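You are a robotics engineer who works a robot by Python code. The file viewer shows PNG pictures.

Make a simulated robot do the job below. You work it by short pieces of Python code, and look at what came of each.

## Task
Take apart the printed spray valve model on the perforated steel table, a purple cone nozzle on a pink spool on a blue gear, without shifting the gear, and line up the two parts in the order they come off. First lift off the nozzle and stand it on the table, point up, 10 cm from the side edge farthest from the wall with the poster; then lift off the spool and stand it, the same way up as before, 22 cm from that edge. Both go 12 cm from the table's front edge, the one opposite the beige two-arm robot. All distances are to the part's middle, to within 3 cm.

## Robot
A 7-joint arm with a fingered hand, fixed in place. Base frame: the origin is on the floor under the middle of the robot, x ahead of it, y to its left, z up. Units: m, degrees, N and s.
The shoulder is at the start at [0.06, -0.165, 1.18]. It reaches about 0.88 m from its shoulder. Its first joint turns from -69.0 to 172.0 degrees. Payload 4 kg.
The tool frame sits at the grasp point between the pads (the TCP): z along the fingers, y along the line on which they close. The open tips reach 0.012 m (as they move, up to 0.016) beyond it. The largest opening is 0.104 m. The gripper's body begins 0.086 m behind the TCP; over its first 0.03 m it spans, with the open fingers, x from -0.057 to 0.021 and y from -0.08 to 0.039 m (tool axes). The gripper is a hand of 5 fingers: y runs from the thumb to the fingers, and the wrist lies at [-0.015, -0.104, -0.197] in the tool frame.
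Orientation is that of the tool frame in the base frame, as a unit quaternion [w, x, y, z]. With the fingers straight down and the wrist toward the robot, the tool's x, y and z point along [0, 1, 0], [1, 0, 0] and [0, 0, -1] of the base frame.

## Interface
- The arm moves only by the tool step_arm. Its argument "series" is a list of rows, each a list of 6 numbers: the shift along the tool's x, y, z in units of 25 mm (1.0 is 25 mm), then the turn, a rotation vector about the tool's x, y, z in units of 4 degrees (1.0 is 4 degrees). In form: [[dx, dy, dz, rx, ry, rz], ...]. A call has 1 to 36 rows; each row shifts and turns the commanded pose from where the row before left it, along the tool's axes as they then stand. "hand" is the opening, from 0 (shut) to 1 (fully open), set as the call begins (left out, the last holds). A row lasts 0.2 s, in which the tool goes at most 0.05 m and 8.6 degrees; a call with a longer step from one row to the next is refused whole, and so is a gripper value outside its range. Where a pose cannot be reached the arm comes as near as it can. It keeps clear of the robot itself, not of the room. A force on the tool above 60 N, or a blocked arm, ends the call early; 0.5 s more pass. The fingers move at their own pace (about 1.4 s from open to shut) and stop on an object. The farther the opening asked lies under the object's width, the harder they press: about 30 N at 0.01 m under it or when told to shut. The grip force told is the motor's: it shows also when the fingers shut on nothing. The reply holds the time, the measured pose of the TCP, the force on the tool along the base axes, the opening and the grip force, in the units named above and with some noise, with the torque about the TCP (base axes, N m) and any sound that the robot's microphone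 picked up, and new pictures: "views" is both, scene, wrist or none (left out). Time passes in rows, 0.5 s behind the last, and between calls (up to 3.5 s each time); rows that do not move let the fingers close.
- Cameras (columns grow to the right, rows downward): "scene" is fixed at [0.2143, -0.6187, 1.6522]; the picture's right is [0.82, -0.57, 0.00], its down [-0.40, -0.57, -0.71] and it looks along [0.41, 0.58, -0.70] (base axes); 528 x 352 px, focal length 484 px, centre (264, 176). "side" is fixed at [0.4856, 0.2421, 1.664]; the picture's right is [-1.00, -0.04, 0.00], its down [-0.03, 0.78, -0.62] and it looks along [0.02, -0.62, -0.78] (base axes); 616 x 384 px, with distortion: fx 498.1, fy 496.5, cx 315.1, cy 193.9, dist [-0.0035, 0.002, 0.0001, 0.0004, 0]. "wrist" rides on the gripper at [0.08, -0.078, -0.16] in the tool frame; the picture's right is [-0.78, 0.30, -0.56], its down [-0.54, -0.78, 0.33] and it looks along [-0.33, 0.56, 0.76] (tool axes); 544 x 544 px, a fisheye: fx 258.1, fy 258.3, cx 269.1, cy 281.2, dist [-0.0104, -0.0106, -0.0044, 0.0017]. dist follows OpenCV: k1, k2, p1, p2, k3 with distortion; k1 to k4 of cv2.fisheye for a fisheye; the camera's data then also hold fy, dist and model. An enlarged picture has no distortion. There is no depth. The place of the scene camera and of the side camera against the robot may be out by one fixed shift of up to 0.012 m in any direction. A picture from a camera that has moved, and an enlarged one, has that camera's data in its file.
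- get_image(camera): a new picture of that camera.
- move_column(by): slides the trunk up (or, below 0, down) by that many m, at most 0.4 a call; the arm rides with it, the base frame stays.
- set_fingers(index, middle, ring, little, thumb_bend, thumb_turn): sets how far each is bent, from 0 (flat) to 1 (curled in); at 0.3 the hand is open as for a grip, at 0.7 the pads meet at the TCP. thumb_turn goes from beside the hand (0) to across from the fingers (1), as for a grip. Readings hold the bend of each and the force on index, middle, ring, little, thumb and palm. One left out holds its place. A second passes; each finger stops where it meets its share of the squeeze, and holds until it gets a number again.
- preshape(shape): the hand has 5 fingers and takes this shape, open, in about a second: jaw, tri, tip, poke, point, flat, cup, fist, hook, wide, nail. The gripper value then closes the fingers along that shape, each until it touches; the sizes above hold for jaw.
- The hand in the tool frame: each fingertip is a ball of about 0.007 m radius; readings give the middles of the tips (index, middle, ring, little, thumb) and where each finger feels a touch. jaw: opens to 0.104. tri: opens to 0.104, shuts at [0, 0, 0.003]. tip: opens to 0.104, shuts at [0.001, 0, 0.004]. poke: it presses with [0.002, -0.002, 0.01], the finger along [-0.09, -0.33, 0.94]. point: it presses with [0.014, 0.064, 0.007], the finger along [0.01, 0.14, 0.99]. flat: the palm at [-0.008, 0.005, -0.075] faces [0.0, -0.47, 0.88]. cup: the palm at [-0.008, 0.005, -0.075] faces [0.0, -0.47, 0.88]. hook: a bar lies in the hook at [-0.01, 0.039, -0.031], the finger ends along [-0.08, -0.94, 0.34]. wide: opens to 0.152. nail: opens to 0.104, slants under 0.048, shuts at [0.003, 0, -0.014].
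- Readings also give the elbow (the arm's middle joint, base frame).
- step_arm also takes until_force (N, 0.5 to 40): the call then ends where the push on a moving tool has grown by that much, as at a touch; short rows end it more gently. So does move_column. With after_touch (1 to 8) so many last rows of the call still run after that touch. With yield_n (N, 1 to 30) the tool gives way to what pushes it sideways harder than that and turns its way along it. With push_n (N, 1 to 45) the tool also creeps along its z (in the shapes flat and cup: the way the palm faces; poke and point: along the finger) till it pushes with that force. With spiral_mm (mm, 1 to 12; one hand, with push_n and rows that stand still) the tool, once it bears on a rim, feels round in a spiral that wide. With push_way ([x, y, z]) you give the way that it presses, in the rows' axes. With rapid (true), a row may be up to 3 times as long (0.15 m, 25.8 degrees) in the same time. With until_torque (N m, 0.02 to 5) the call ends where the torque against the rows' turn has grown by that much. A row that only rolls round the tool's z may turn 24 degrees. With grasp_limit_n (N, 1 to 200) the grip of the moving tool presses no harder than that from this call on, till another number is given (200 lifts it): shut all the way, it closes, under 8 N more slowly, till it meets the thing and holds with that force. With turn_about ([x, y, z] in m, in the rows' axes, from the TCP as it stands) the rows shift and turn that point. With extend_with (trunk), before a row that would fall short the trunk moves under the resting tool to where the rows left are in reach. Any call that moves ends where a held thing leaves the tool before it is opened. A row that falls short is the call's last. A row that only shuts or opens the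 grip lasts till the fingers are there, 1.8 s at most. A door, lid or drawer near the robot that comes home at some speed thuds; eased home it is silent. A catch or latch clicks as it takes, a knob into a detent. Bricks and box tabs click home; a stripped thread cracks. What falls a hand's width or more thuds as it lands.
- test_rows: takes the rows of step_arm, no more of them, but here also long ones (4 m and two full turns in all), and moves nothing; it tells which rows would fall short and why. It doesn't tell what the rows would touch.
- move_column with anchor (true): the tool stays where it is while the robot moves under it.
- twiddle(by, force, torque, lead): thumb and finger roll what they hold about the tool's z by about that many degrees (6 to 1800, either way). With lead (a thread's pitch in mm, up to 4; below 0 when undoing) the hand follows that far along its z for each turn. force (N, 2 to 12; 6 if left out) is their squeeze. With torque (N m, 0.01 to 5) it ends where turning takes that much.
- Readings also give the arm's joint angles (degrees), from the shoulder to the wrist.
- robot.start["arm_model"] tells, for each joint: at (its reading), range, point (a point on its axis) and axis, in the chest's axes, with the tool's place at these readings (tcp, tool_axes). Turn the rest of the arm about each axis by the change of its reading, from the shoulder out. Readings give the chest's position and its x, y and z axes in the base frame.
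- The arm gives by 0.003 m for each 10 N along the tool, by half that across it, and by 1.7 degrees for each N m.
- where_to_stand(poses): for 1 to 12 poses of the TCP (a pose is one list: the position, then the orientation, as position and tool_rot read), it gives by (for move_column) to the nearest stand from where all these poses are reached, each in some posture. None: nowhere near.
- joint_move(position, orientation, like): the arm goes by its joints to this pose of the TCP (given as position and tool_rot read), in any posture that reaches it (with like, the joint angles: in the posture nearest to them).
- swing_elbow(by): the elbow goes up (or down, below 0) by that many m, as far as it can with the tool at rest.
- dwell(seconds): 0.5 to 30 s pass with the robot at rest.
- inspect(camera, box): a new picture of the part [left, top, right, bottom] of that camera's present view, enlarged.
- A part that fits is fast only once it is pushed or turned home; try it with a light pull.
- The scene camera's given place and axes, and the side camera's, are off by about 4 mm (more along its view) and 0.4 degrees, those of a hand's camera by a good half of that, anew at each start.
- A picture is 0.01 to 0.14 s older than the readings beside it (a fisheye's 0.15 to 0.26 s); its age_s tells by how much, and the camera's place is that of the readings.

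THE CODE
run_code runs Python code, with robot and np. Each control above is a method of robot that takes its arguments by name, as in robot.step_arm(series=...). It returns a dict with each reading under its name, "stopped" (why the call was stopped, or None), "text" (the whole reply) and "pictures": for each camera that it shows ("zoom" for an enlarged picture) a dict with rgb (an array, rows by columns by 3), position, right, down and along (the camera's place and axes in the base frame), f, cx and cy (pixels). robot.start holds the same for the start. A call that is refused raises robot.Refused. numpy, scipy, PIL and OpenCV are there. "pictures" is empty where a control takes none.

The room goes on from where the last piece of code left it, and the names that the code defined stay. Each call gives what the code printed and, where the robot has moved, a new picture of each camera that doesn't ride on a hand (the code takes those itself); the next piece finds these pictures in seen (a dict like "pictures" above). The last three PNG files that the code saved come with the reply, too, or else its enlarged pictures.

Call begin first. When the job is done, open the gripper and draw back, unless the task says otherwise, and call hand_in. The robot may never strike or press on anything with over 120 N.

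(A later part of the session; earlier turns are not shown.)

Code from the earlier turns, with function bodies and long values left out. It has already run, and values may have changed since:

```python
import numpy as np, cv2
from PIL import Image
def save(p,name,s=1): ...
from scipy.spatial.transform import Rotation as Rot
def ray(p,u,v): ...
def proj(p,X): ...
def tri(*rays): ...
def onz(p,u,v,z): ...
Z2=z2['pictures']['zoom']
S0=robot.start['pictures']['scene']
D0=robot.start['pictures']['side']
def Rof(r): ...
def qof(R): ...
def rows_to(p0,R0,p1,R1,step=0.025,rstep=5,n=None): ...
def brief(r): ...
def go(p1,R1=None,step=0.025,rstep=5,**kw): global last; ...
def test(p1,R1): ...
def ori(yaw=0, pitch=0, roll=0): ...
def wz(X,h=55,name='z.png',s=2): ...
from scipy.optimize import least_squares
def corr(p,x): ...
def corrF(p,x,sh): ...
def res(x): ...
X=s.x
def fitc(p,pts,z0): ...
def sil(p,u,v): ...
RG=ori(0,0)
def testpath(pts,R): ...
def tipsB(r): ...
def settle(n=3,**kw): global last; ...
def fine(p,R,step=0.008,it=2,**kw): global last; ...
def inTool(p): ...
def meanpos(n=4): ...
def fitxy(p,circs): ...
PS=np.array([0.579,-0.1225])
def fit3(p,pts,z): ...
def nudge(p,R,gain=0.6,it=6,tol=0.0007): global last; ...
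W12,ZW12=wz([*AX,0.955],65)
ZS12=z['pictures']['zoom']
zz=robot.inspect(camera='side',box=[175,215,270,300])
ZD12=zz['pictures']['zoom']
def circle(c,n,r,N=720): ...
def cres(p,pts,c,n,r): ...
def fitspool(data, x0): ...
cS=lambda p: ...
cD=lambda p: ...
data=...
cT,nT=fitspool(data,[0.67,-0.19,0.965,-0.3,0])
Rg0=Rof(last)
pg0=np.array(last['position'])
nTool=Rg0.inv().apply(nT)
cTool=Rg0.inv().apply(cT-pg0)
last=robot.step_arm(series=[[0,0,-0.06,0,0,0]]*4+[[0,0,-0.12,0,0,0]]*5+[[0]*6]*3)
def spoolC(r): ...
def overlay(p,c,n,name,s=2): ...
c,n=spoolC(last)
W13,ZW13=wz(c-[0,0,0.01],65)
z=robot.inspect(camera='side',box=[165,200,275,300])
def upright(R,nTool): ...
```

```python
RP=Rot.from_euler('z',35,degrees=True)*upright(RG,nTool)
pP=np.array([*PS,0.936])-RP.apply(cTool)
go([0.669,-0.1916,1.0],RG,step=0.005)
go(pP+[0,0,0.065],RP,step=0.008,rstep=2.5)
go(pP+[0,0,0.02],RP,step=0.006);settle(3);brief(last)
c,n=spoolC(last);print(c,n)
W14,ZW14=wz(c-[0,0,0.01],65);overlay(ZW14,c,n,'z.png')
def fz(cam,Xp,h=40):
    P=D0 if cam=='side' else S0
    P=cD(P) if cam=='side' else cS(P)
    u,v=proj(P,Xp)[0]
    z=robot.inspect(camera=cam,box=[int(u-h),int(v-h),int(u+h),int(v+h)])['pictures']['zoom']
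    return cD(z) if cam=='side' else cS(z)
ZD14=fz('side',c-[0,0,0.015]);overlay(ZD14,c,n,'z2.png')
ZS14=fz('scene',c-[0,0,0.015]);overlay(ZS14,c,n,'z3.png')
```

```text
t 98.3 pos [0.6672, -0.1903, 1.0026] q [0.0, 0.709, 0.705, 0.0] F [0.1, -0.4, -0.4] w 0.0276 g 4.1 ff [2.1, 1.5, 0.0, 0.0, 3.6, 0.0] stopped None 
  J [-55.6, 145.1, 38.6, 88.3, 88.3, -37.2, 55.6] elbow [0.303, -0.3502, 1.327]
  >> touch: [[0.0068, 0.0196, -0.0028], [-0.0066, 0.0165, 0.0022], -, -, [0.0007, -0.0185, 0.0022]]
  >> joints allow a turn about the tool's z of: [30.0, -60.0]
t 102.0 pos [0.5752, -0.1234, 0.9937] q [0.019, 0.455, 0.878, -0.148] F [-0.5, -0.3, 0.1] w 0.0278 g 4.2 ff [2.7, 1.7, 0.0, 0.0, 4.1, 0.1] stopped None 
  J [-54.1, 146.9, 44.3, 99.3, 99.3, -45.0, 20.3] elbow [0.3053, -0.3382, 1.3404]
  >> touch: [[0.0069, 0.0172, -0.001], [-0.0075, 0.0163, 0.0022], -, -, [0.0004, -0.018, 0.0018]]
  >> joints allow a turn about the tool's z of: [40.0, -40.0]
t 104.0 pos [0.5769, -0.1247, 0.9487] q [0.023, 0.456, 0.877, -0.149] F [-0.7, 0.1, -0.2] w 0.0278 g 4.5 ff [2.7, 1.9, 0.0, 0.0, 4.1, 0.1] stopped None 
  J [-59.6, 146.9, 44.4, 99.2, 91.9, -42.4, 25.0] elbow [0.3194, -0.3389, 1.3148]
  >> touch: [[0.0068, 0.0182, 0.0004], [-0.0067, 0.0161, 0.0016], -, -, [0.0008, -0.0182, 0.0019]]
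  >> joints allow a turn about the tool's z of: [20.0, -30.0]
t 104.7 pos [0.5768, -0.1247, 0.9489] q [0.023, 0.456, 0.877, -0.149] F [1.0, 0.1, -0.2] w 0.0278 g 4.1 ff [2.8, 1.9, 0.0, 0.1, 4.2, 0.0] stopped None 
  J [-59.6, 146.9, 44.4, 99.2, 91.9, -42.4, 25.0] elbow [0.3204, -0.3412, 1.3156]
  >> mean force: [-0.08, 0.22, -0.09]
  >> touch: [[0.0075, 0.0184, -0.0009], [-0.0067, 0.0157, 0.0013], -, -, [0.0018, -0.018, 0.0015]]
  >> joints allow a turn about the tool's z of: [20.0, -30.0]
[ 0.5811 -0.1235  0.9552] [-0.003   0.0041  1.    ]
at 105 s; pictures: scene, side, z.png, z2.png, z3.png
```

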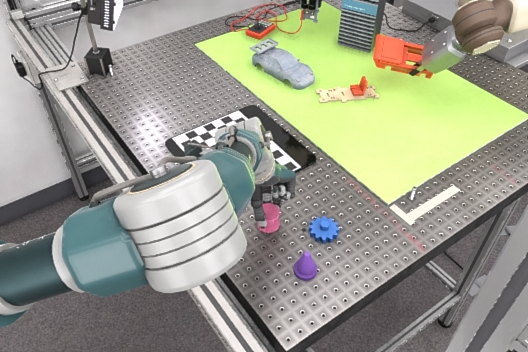

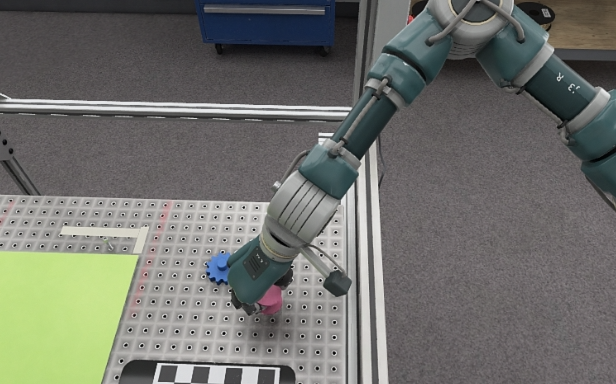

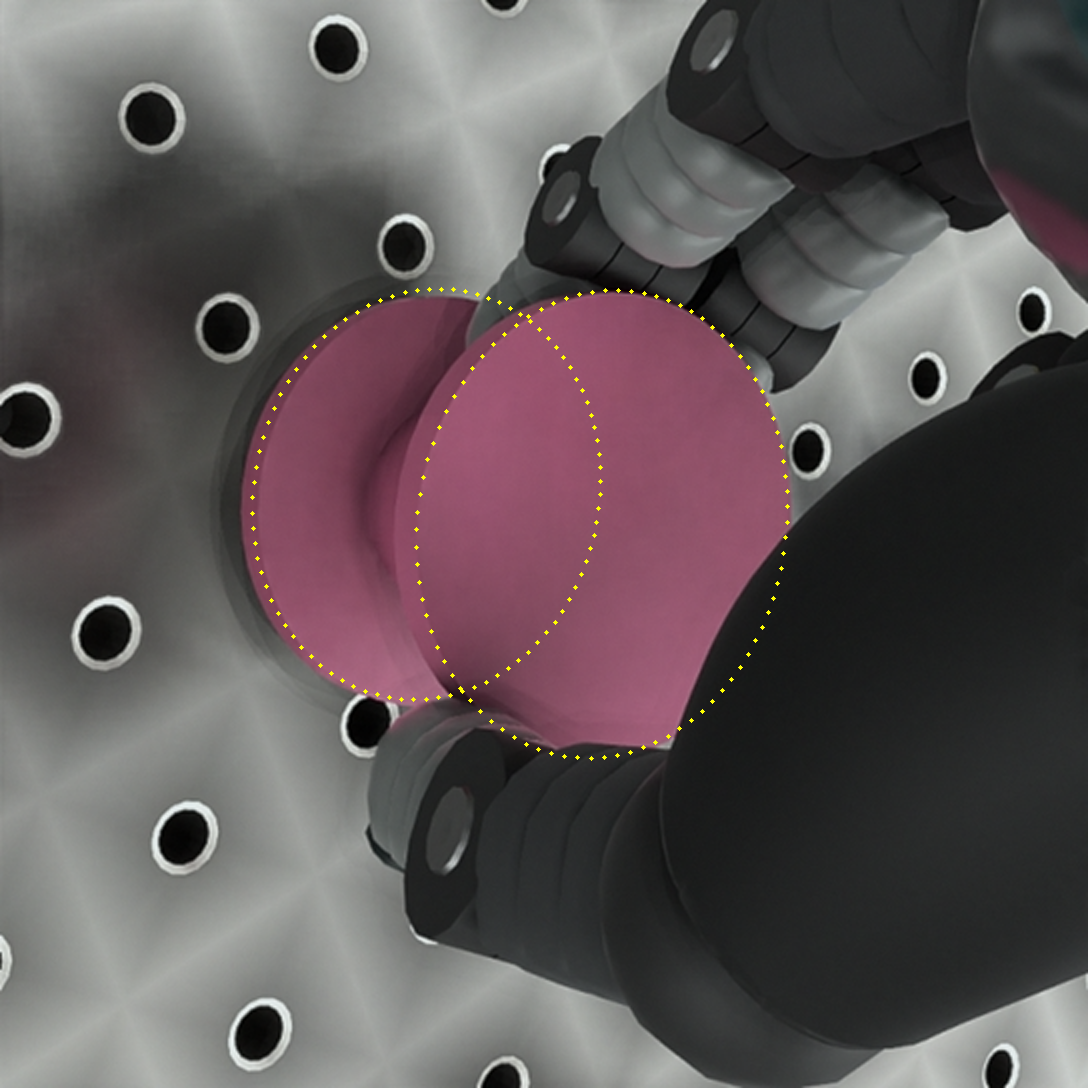

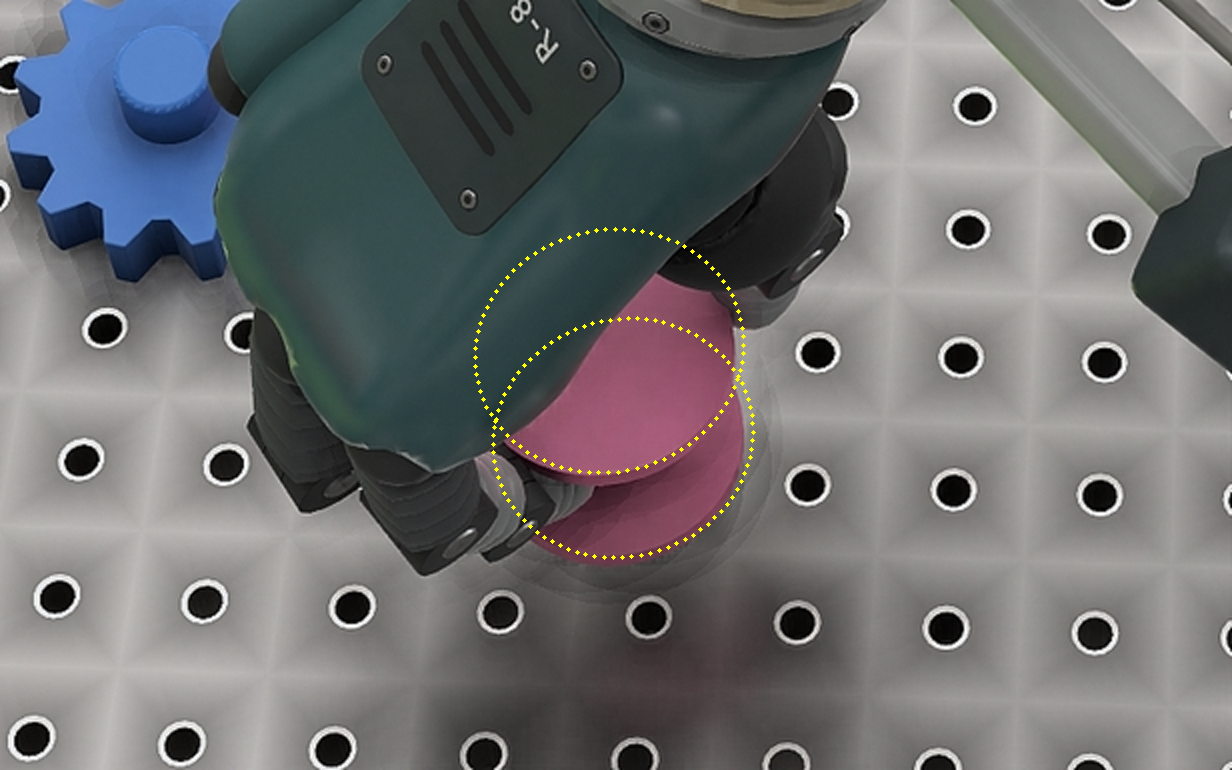

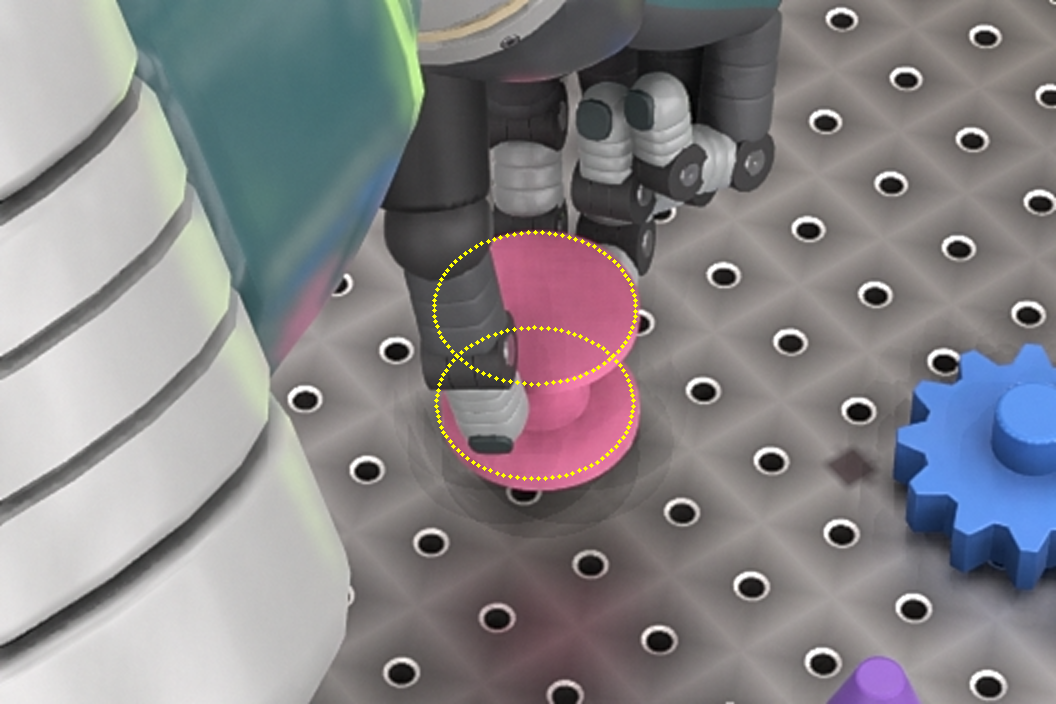

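```python
def vrow(d): return [float(x) for x in Rof(last).inv().apply(d)/0.025]+[0,0,0]
last=robot.step_arm(series=[vrow([-0.0003,0.0002,-0.002])]*7+[[0]*6]*3);brief(last);print(spoolC(last))
for i in range(8):
    last=robot.step_arm(series=[vrow([0,0,-0.0006])]*2+[[0]*6]*4)
    mf=last.get('mean force');print(last['position'],mf,last['finger forces'],last['gripper_width'],spoolC(last)[0][2])
    if mf[2]>0.9:break
c,n=spoolC(last)
W15,ZW15=wz(c-[0,0,0.01],65);overlay(ZW15,c,n,'z.png')
ZS15=fz('scene',c-[0,0,0.015]);overlay(ZS15,c,n,'z3.png')
```

```text
t 106.8 pos [0.5727, -0.1235, 0.9354] q [0.023, 0.456, 0.877, -0.149] F [-0.2, 0.3, 0.2] w 0.0278 g 3.8 ff [2.7, 1.9, 0.0, 0.0, 4.0, 0.0] stopped None 
  J [-61.6, 146.6, 44.7, 100.0, 88.5, -41.8, 27.6] elbow [0.3227, -0.3401, 1.31]
  >> mean force: [0.03, -0.06, -0.18]
  >> touch: [[0.0066, 0.0186, 0.0], [-0.0066, 0.0153, 0.0013], -, -, [0.0015, -0.0181, 0.0013]]
  >> joints allow a turn about the tool's z of: [20.0, -30.0]
(array([ 0.577 , -0.1223,  0.9417]), array([-0.003 ,  0.0041,  1.    ]))
[0.5727, -0.1233, 0.9344] [0.01, 0.08, 0.31] [2.7, 2.0, 0.0, 0.0, 4.1, 0.1] 0.0278 0.940666547971182
[0.5747, -0.1231, 0.9326] [-0.06, 0.1, -0.17] [2.7, 1.9, 0.0, 0.1, 4.2, 0.0] 0.0278 0.938866547971182
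[0.5741, -0.1226, 0.932] [0.01, -0.39, -0.26] [2.7, 1.9, 0.0, 0.0, 4.1, 0.0] 0.0278 0.938266547971182
[0.573, -0.122, 0.9296] [-0.01, 0.25, 0.11] [2.6, 1.8, 0.0, 0.1, 4.2, 0.0] 0.0278 0.935866547971182
[0.573, -0.1238, 0.9282] [0.3, 0.48, 1.53] [2.9, 2.0, 0.0, 0.0, 4.1, 0.1] 0.0279 0.934466071411142
at 113 s; pictures: scene, side, z.png, z3.png
```

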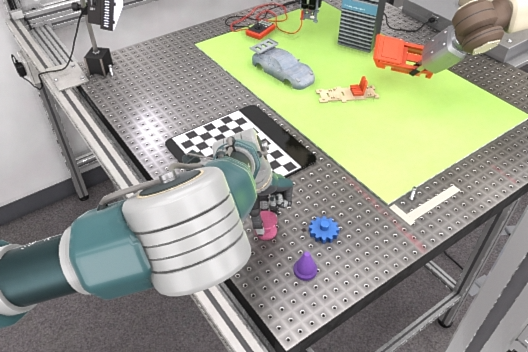

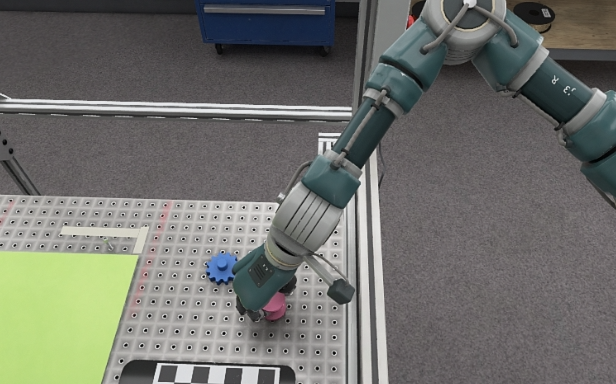

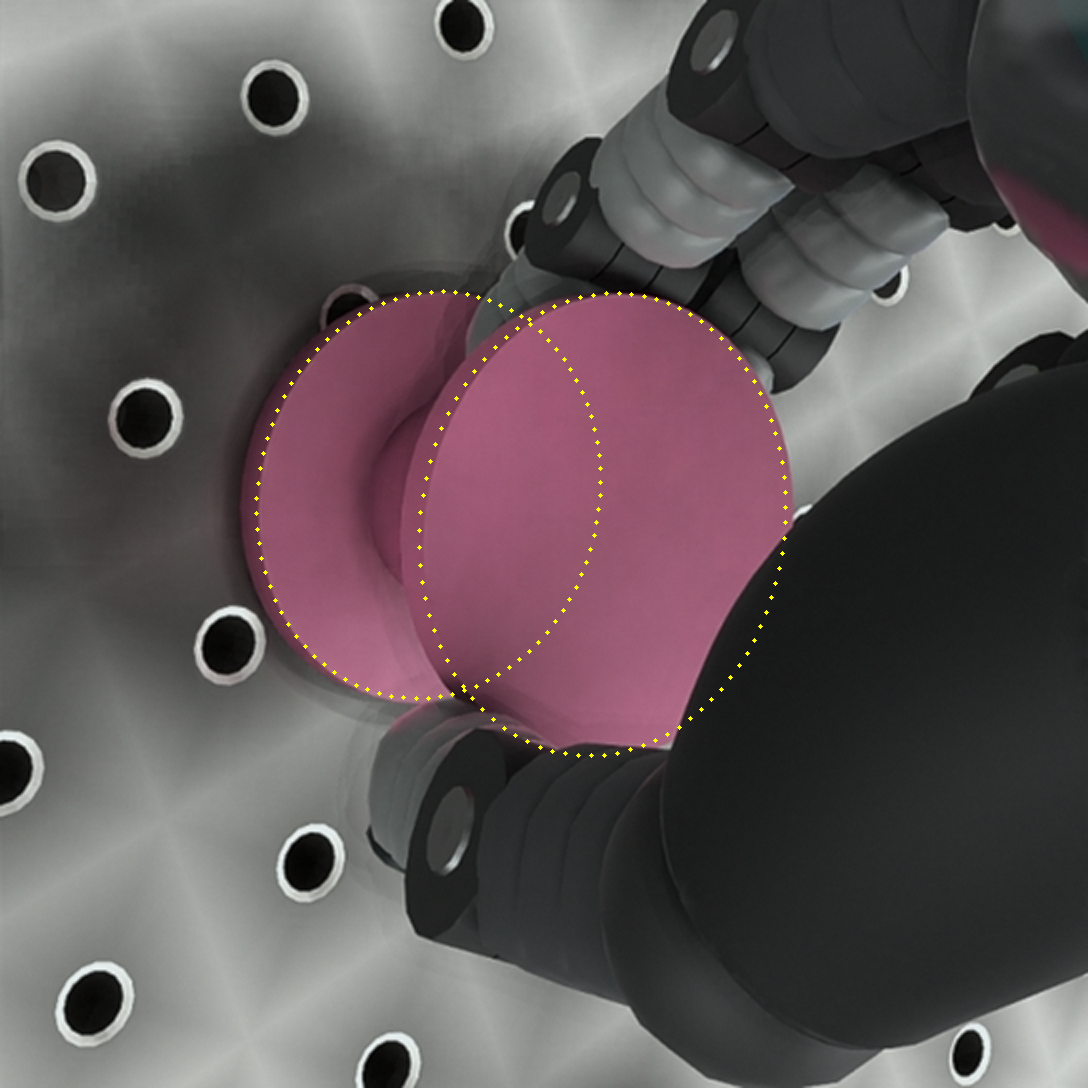

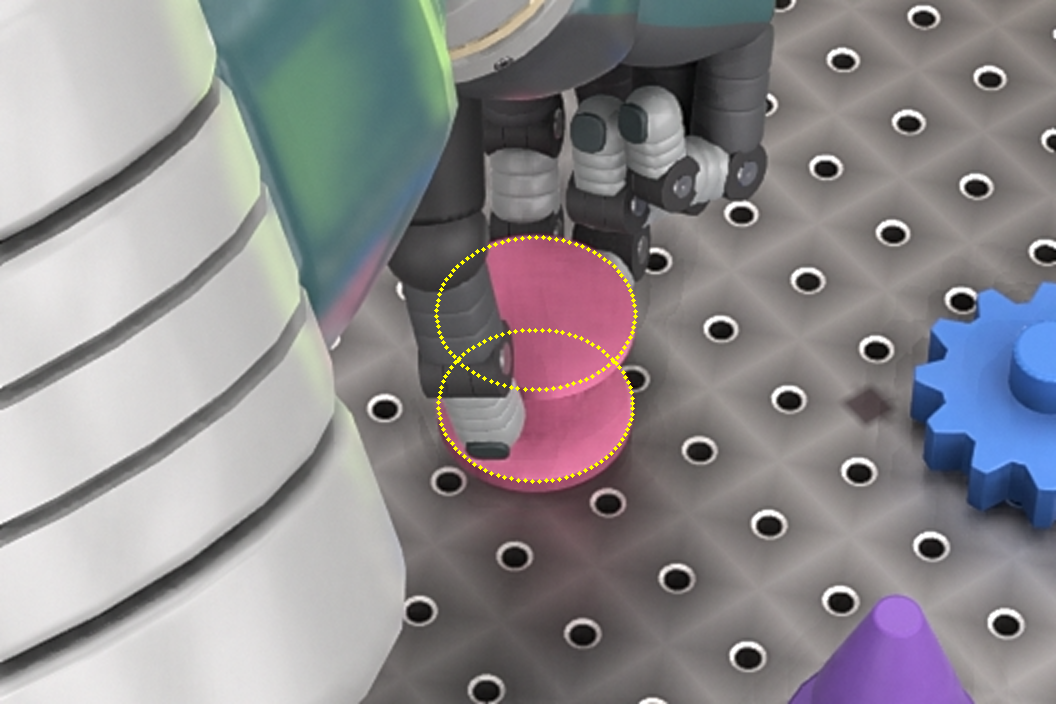

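```python
for h in [0.33,0.40,0.48,0.56]:
    settle(4,hand=h);print(h,last['gripper_width'],last['finger forces'],last.get('mean force'),last['position'],tipsB(last)[[0,1,4],2])
c0=c.copy()
W15,ZW15=wz(c0-[0,0,0.01],75);overlay(ZW15,c0,n,'z.png')
ZS15=fz('scene',c0-[0,0,0.015]);overlay(ZS15,c0,n,'z3.png')
print([np.linalg.norm(t[:2]-c0[:2]) for t in tipsB(last)[[0,1,4]]])
```

```text
0.33 0.0328 [0.0, 0.0, 0.1, 0.0, 0.1, 0.0] [-0.01, 0.24, 0.59] [0.5729, -0.1241, 0.9277] [0.9159 0.9196 0.9311]
0.4 0.0394 [0.1, 0.1, 0.0, 0.1, 0.0, 0.0] [-0.11, 0.11, 0.06] [0.5729, -0.1241, 0.9277] [0.9163 0.9192 0.9315]
0.48 0.0476 [0.0, 0.0, 0.0, 0.0, 0.1, 0.0] [-0.01, 0.04, -0.05] [0.5729, -0.1241, 0.9277] [0.9147 0.9182 0.9331]
0.56 0.0581 [0.0, 0.1, 0.0, 0.0, 0.1, 0.0] [0.12, -0.21, 0.04] [0.5729, -0.1241, 0.9277] [0.9133 0.9168 0.9337]
[np.float64(0.03041901801073669), np.float64(0.030561326831061764), np.float64(0.04113006645549057)]
at 119 s; pictures: scene, side, z.png, z3.png
```

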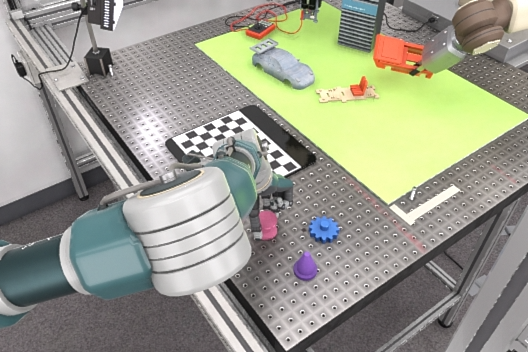

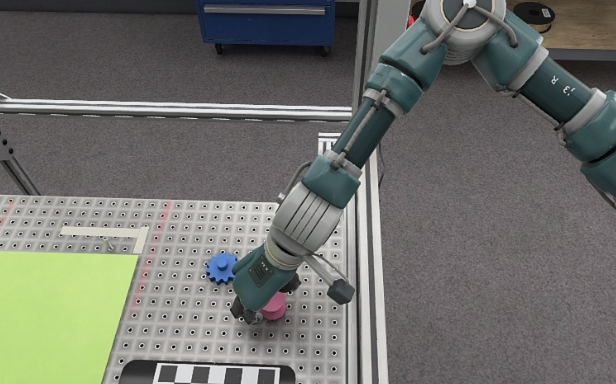

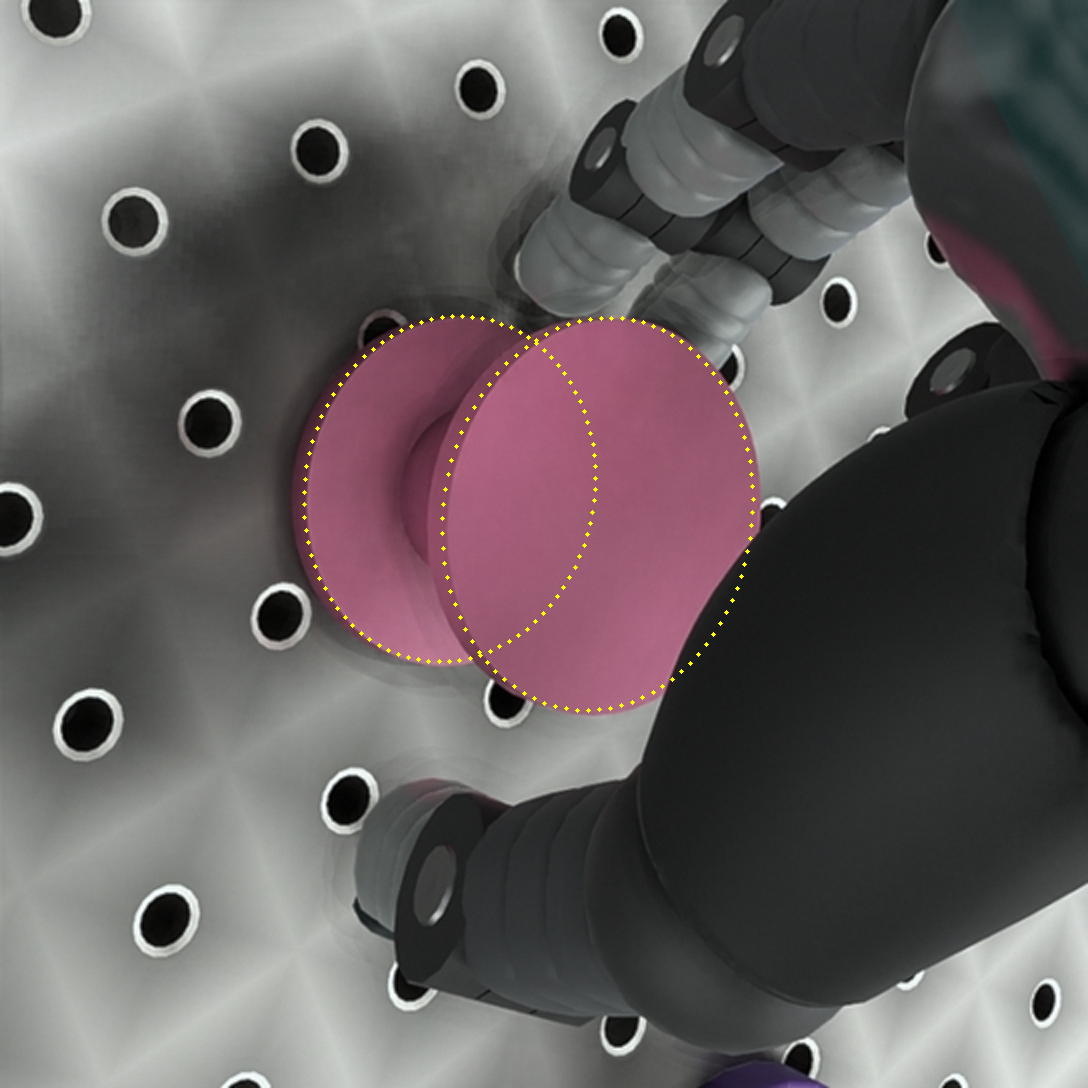

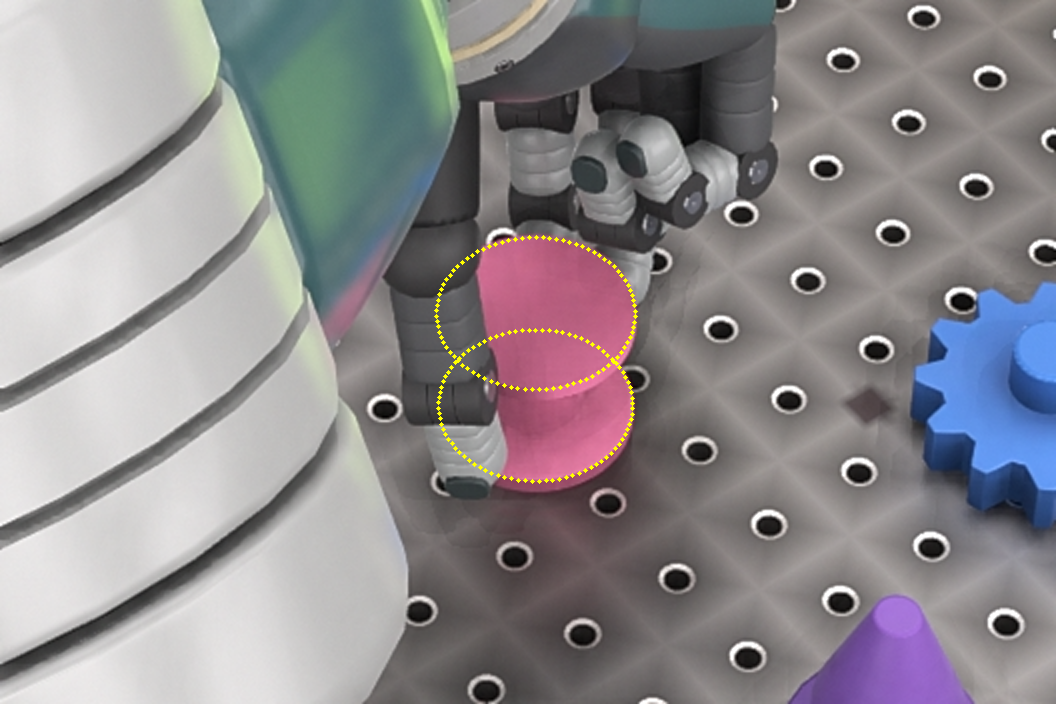

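```python
hd=np.array([np.cos(np.radians(35)),np.sin(np.radians(35)),0])
last=robot.step_arm(series=[vrow(hd*0.0025+[0,0,0.002])]*2+[[0]*6]*2)
settle(4,hand=0.68);print(last['finger forces'],[round(np.linalg.norm(t[:2]-c0[:2]),4) for t in tipsB(last)[[0,1,4]]],tipsB(last)[[0,1,4],2])
last=robot.step_arm(series=[vrow([0,0,0.004])]*10+[vrow([0,0,0.012])]*6);brief(last)
z=robot.inspect(camera='scene',box=[235,190,355,300]);save(z['pictures']['zoom'],'z3.png',2)
```

```text
[0.0, 0.0, 0.0, 0.0, 0.1, 0.0] [np.float64(0.0403), np.float64(0.0418), np.float64(0.0441)] [0.9157 0.9194 0.9398]
t 125.0 pos [0.5765, -0.1198, 1.0465] q [0.023, 0.456, 0.877, -0.148] F [-0.3, 0.2, 0.0] w 0.0726 g 0.1 ff [0.0, 0.1, 0.0, 0.0, 0.1, 0.0] stopped None 
  J [-52.1, 145.0, 51.0, 97.7, 102.1, -53.3, 17.2] elbow [0.2971, -0.3455, 1.3468]
  >> joints allow a turn about the tool's z of: [40.0, -50.0]
at 125 s; pictures: scene, side, z3.png
```

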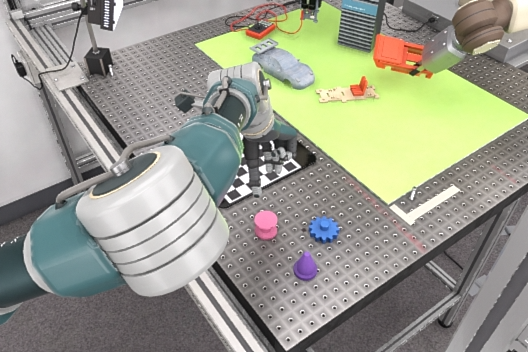

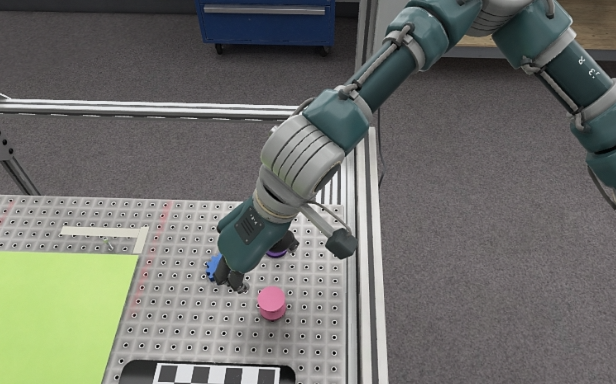

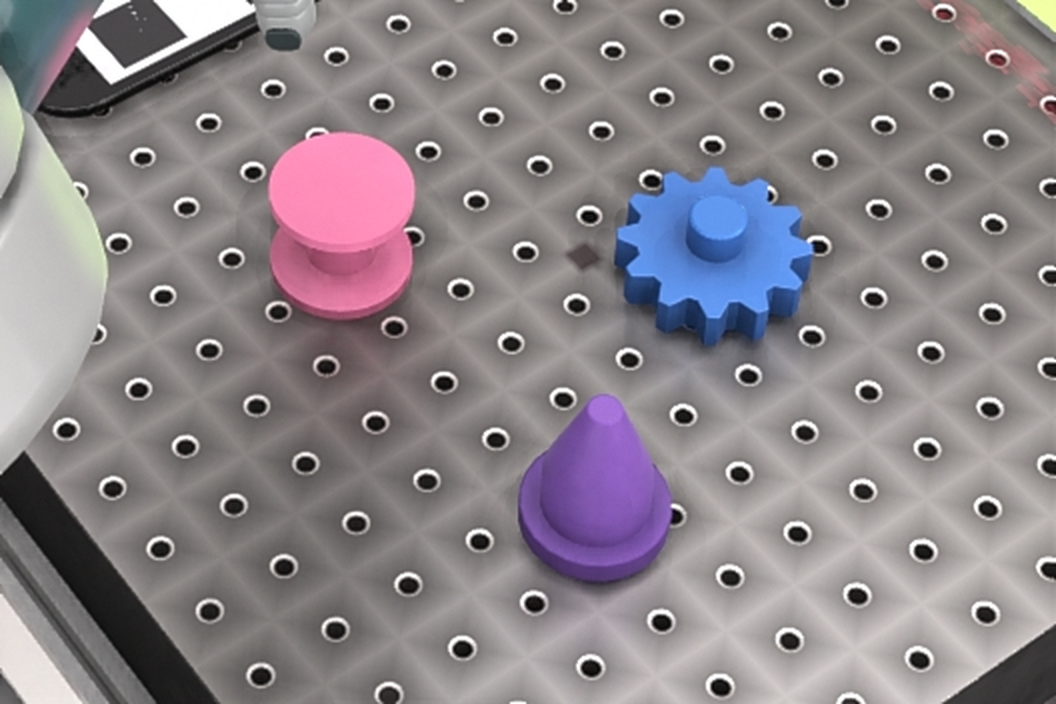

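```python
go([0.52,-0.16,1.16],ori(20,0),hand=1.0)
go([0.36,-0.22,1.2],ori(5,0))
last=robot.dwell(seconds=2)
ZF=robot.inspect(camera='side',box=[190,190,370,335])['pictures']['zoom'];save(ZF,'zf.png',2)
Z2c=robot.inspect(camera='side',box=[175,215,270,300])['pictures']['zoom']
save(((Z2['rgb'].astype(float)+Z2c['rgb'])/2).astype(np.uint8),'cmp.png',2)
```

```text
t 126.7 pos [0.5197, -0.16, 1.1599] q [-0.002, 0.576, 0.817, -0.001] F [-0.2, -1.0, 0.3] w 0.1025 g 0.0 ff [0.0, 0.1, 0.0, 0.0, 0.0, 0.1] stopped None 
  J [-34.3, 127.1, 52.2, 111.0, 102.4, -57.0, 33.2] elbow [0.1943, -0.4246, 1.3532]
  >> joints allow a turn about the tool's z of: [90.0, -120.0]
t 128.7 pos [0.3586, -0.2209, 1.1987] q [0.002, 0.675, 0.738, -0.001] F [-0.2, -0.3, 0.4] w 0.1025 g 0.1 ff [0.0, 0.1, 0.0, 0.0, 0.0, 0.0] stopped None 
  J [-7.5, 105.5, 52.0, 133.0, 104.0, -84.8, 50.0] elbow [0.0869, -0.4879, 1.2804]
  >> joints allow a turn about the tool's z of: [130.0, -200.0]
at 131 s; pictures: scene, side, zf.png, cmp.png
```

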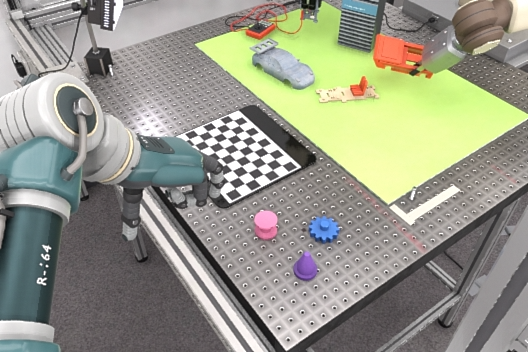

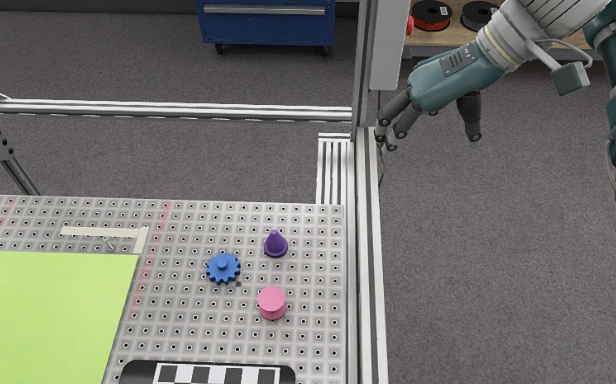

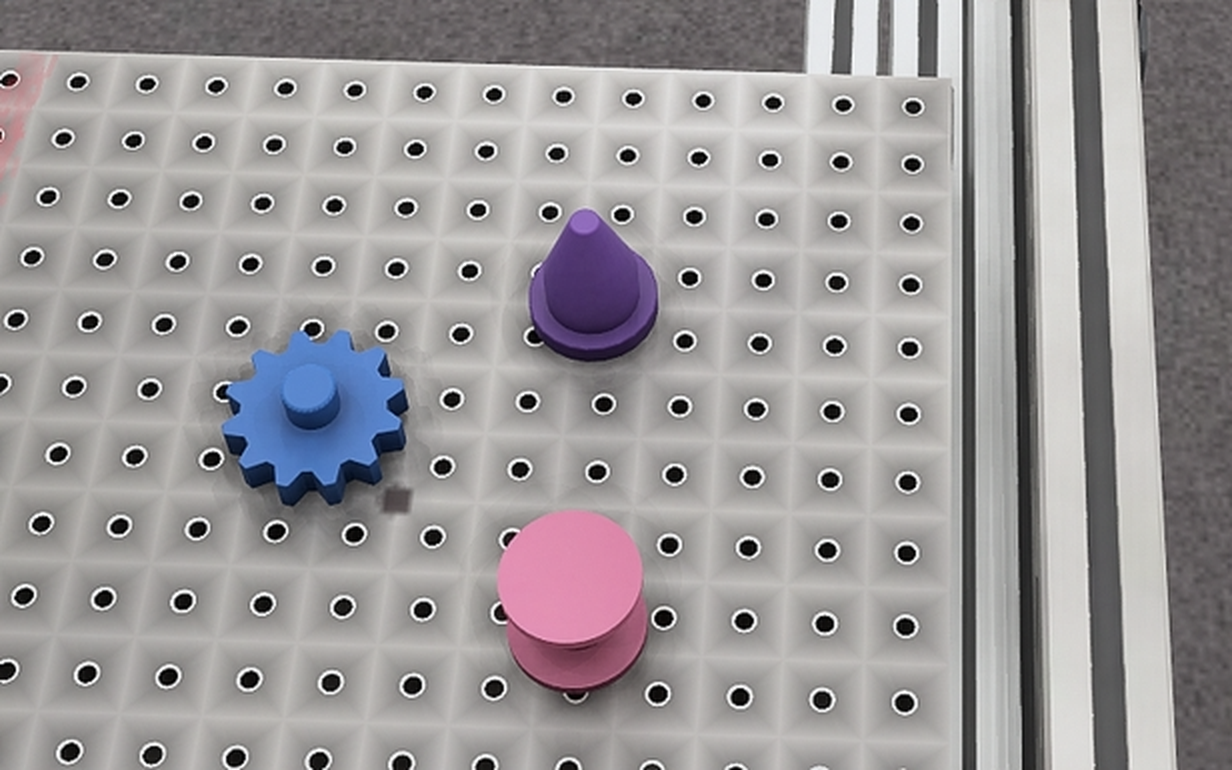

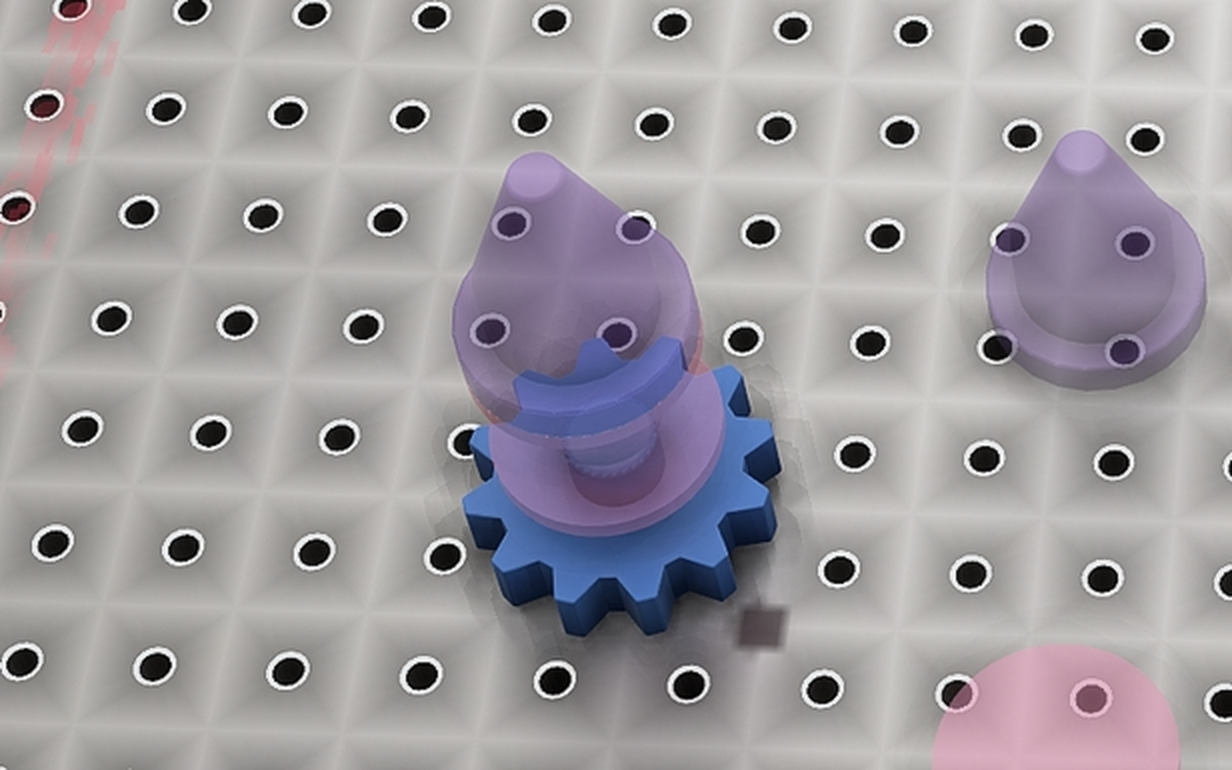

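```python
P=cD(ZF);f=lambda u,v,z:onz(P,u/2,v/2,z)[:2]
cor=f(951,78,.9);s2=f(60,52,.9);f2=f(950,760,.9)
def dl(p,a,b): d=(b-a)/np.linalg.norm(b-a);return abs(d[0]*(p-a)[1]-d[1]*(p-a)[0])
for nme,p in [('nozzle',f(585,222,.9525)),('spool',f(570,577,.936))]:
    print(nme,p,'side %.3f front %.3f'%(dl(p,cor,s2),dl(p,cor,f2)))
```

```text
nozzle [ 0.5824 -0.2403] side 0.103 front 0.121
spool [ 0.5776 -0.1221] side 0.221 front 0.117
at 131 s; pictures: none, as the robot has not moved
```

Request:
hand_in()

```text
Handed in.
```

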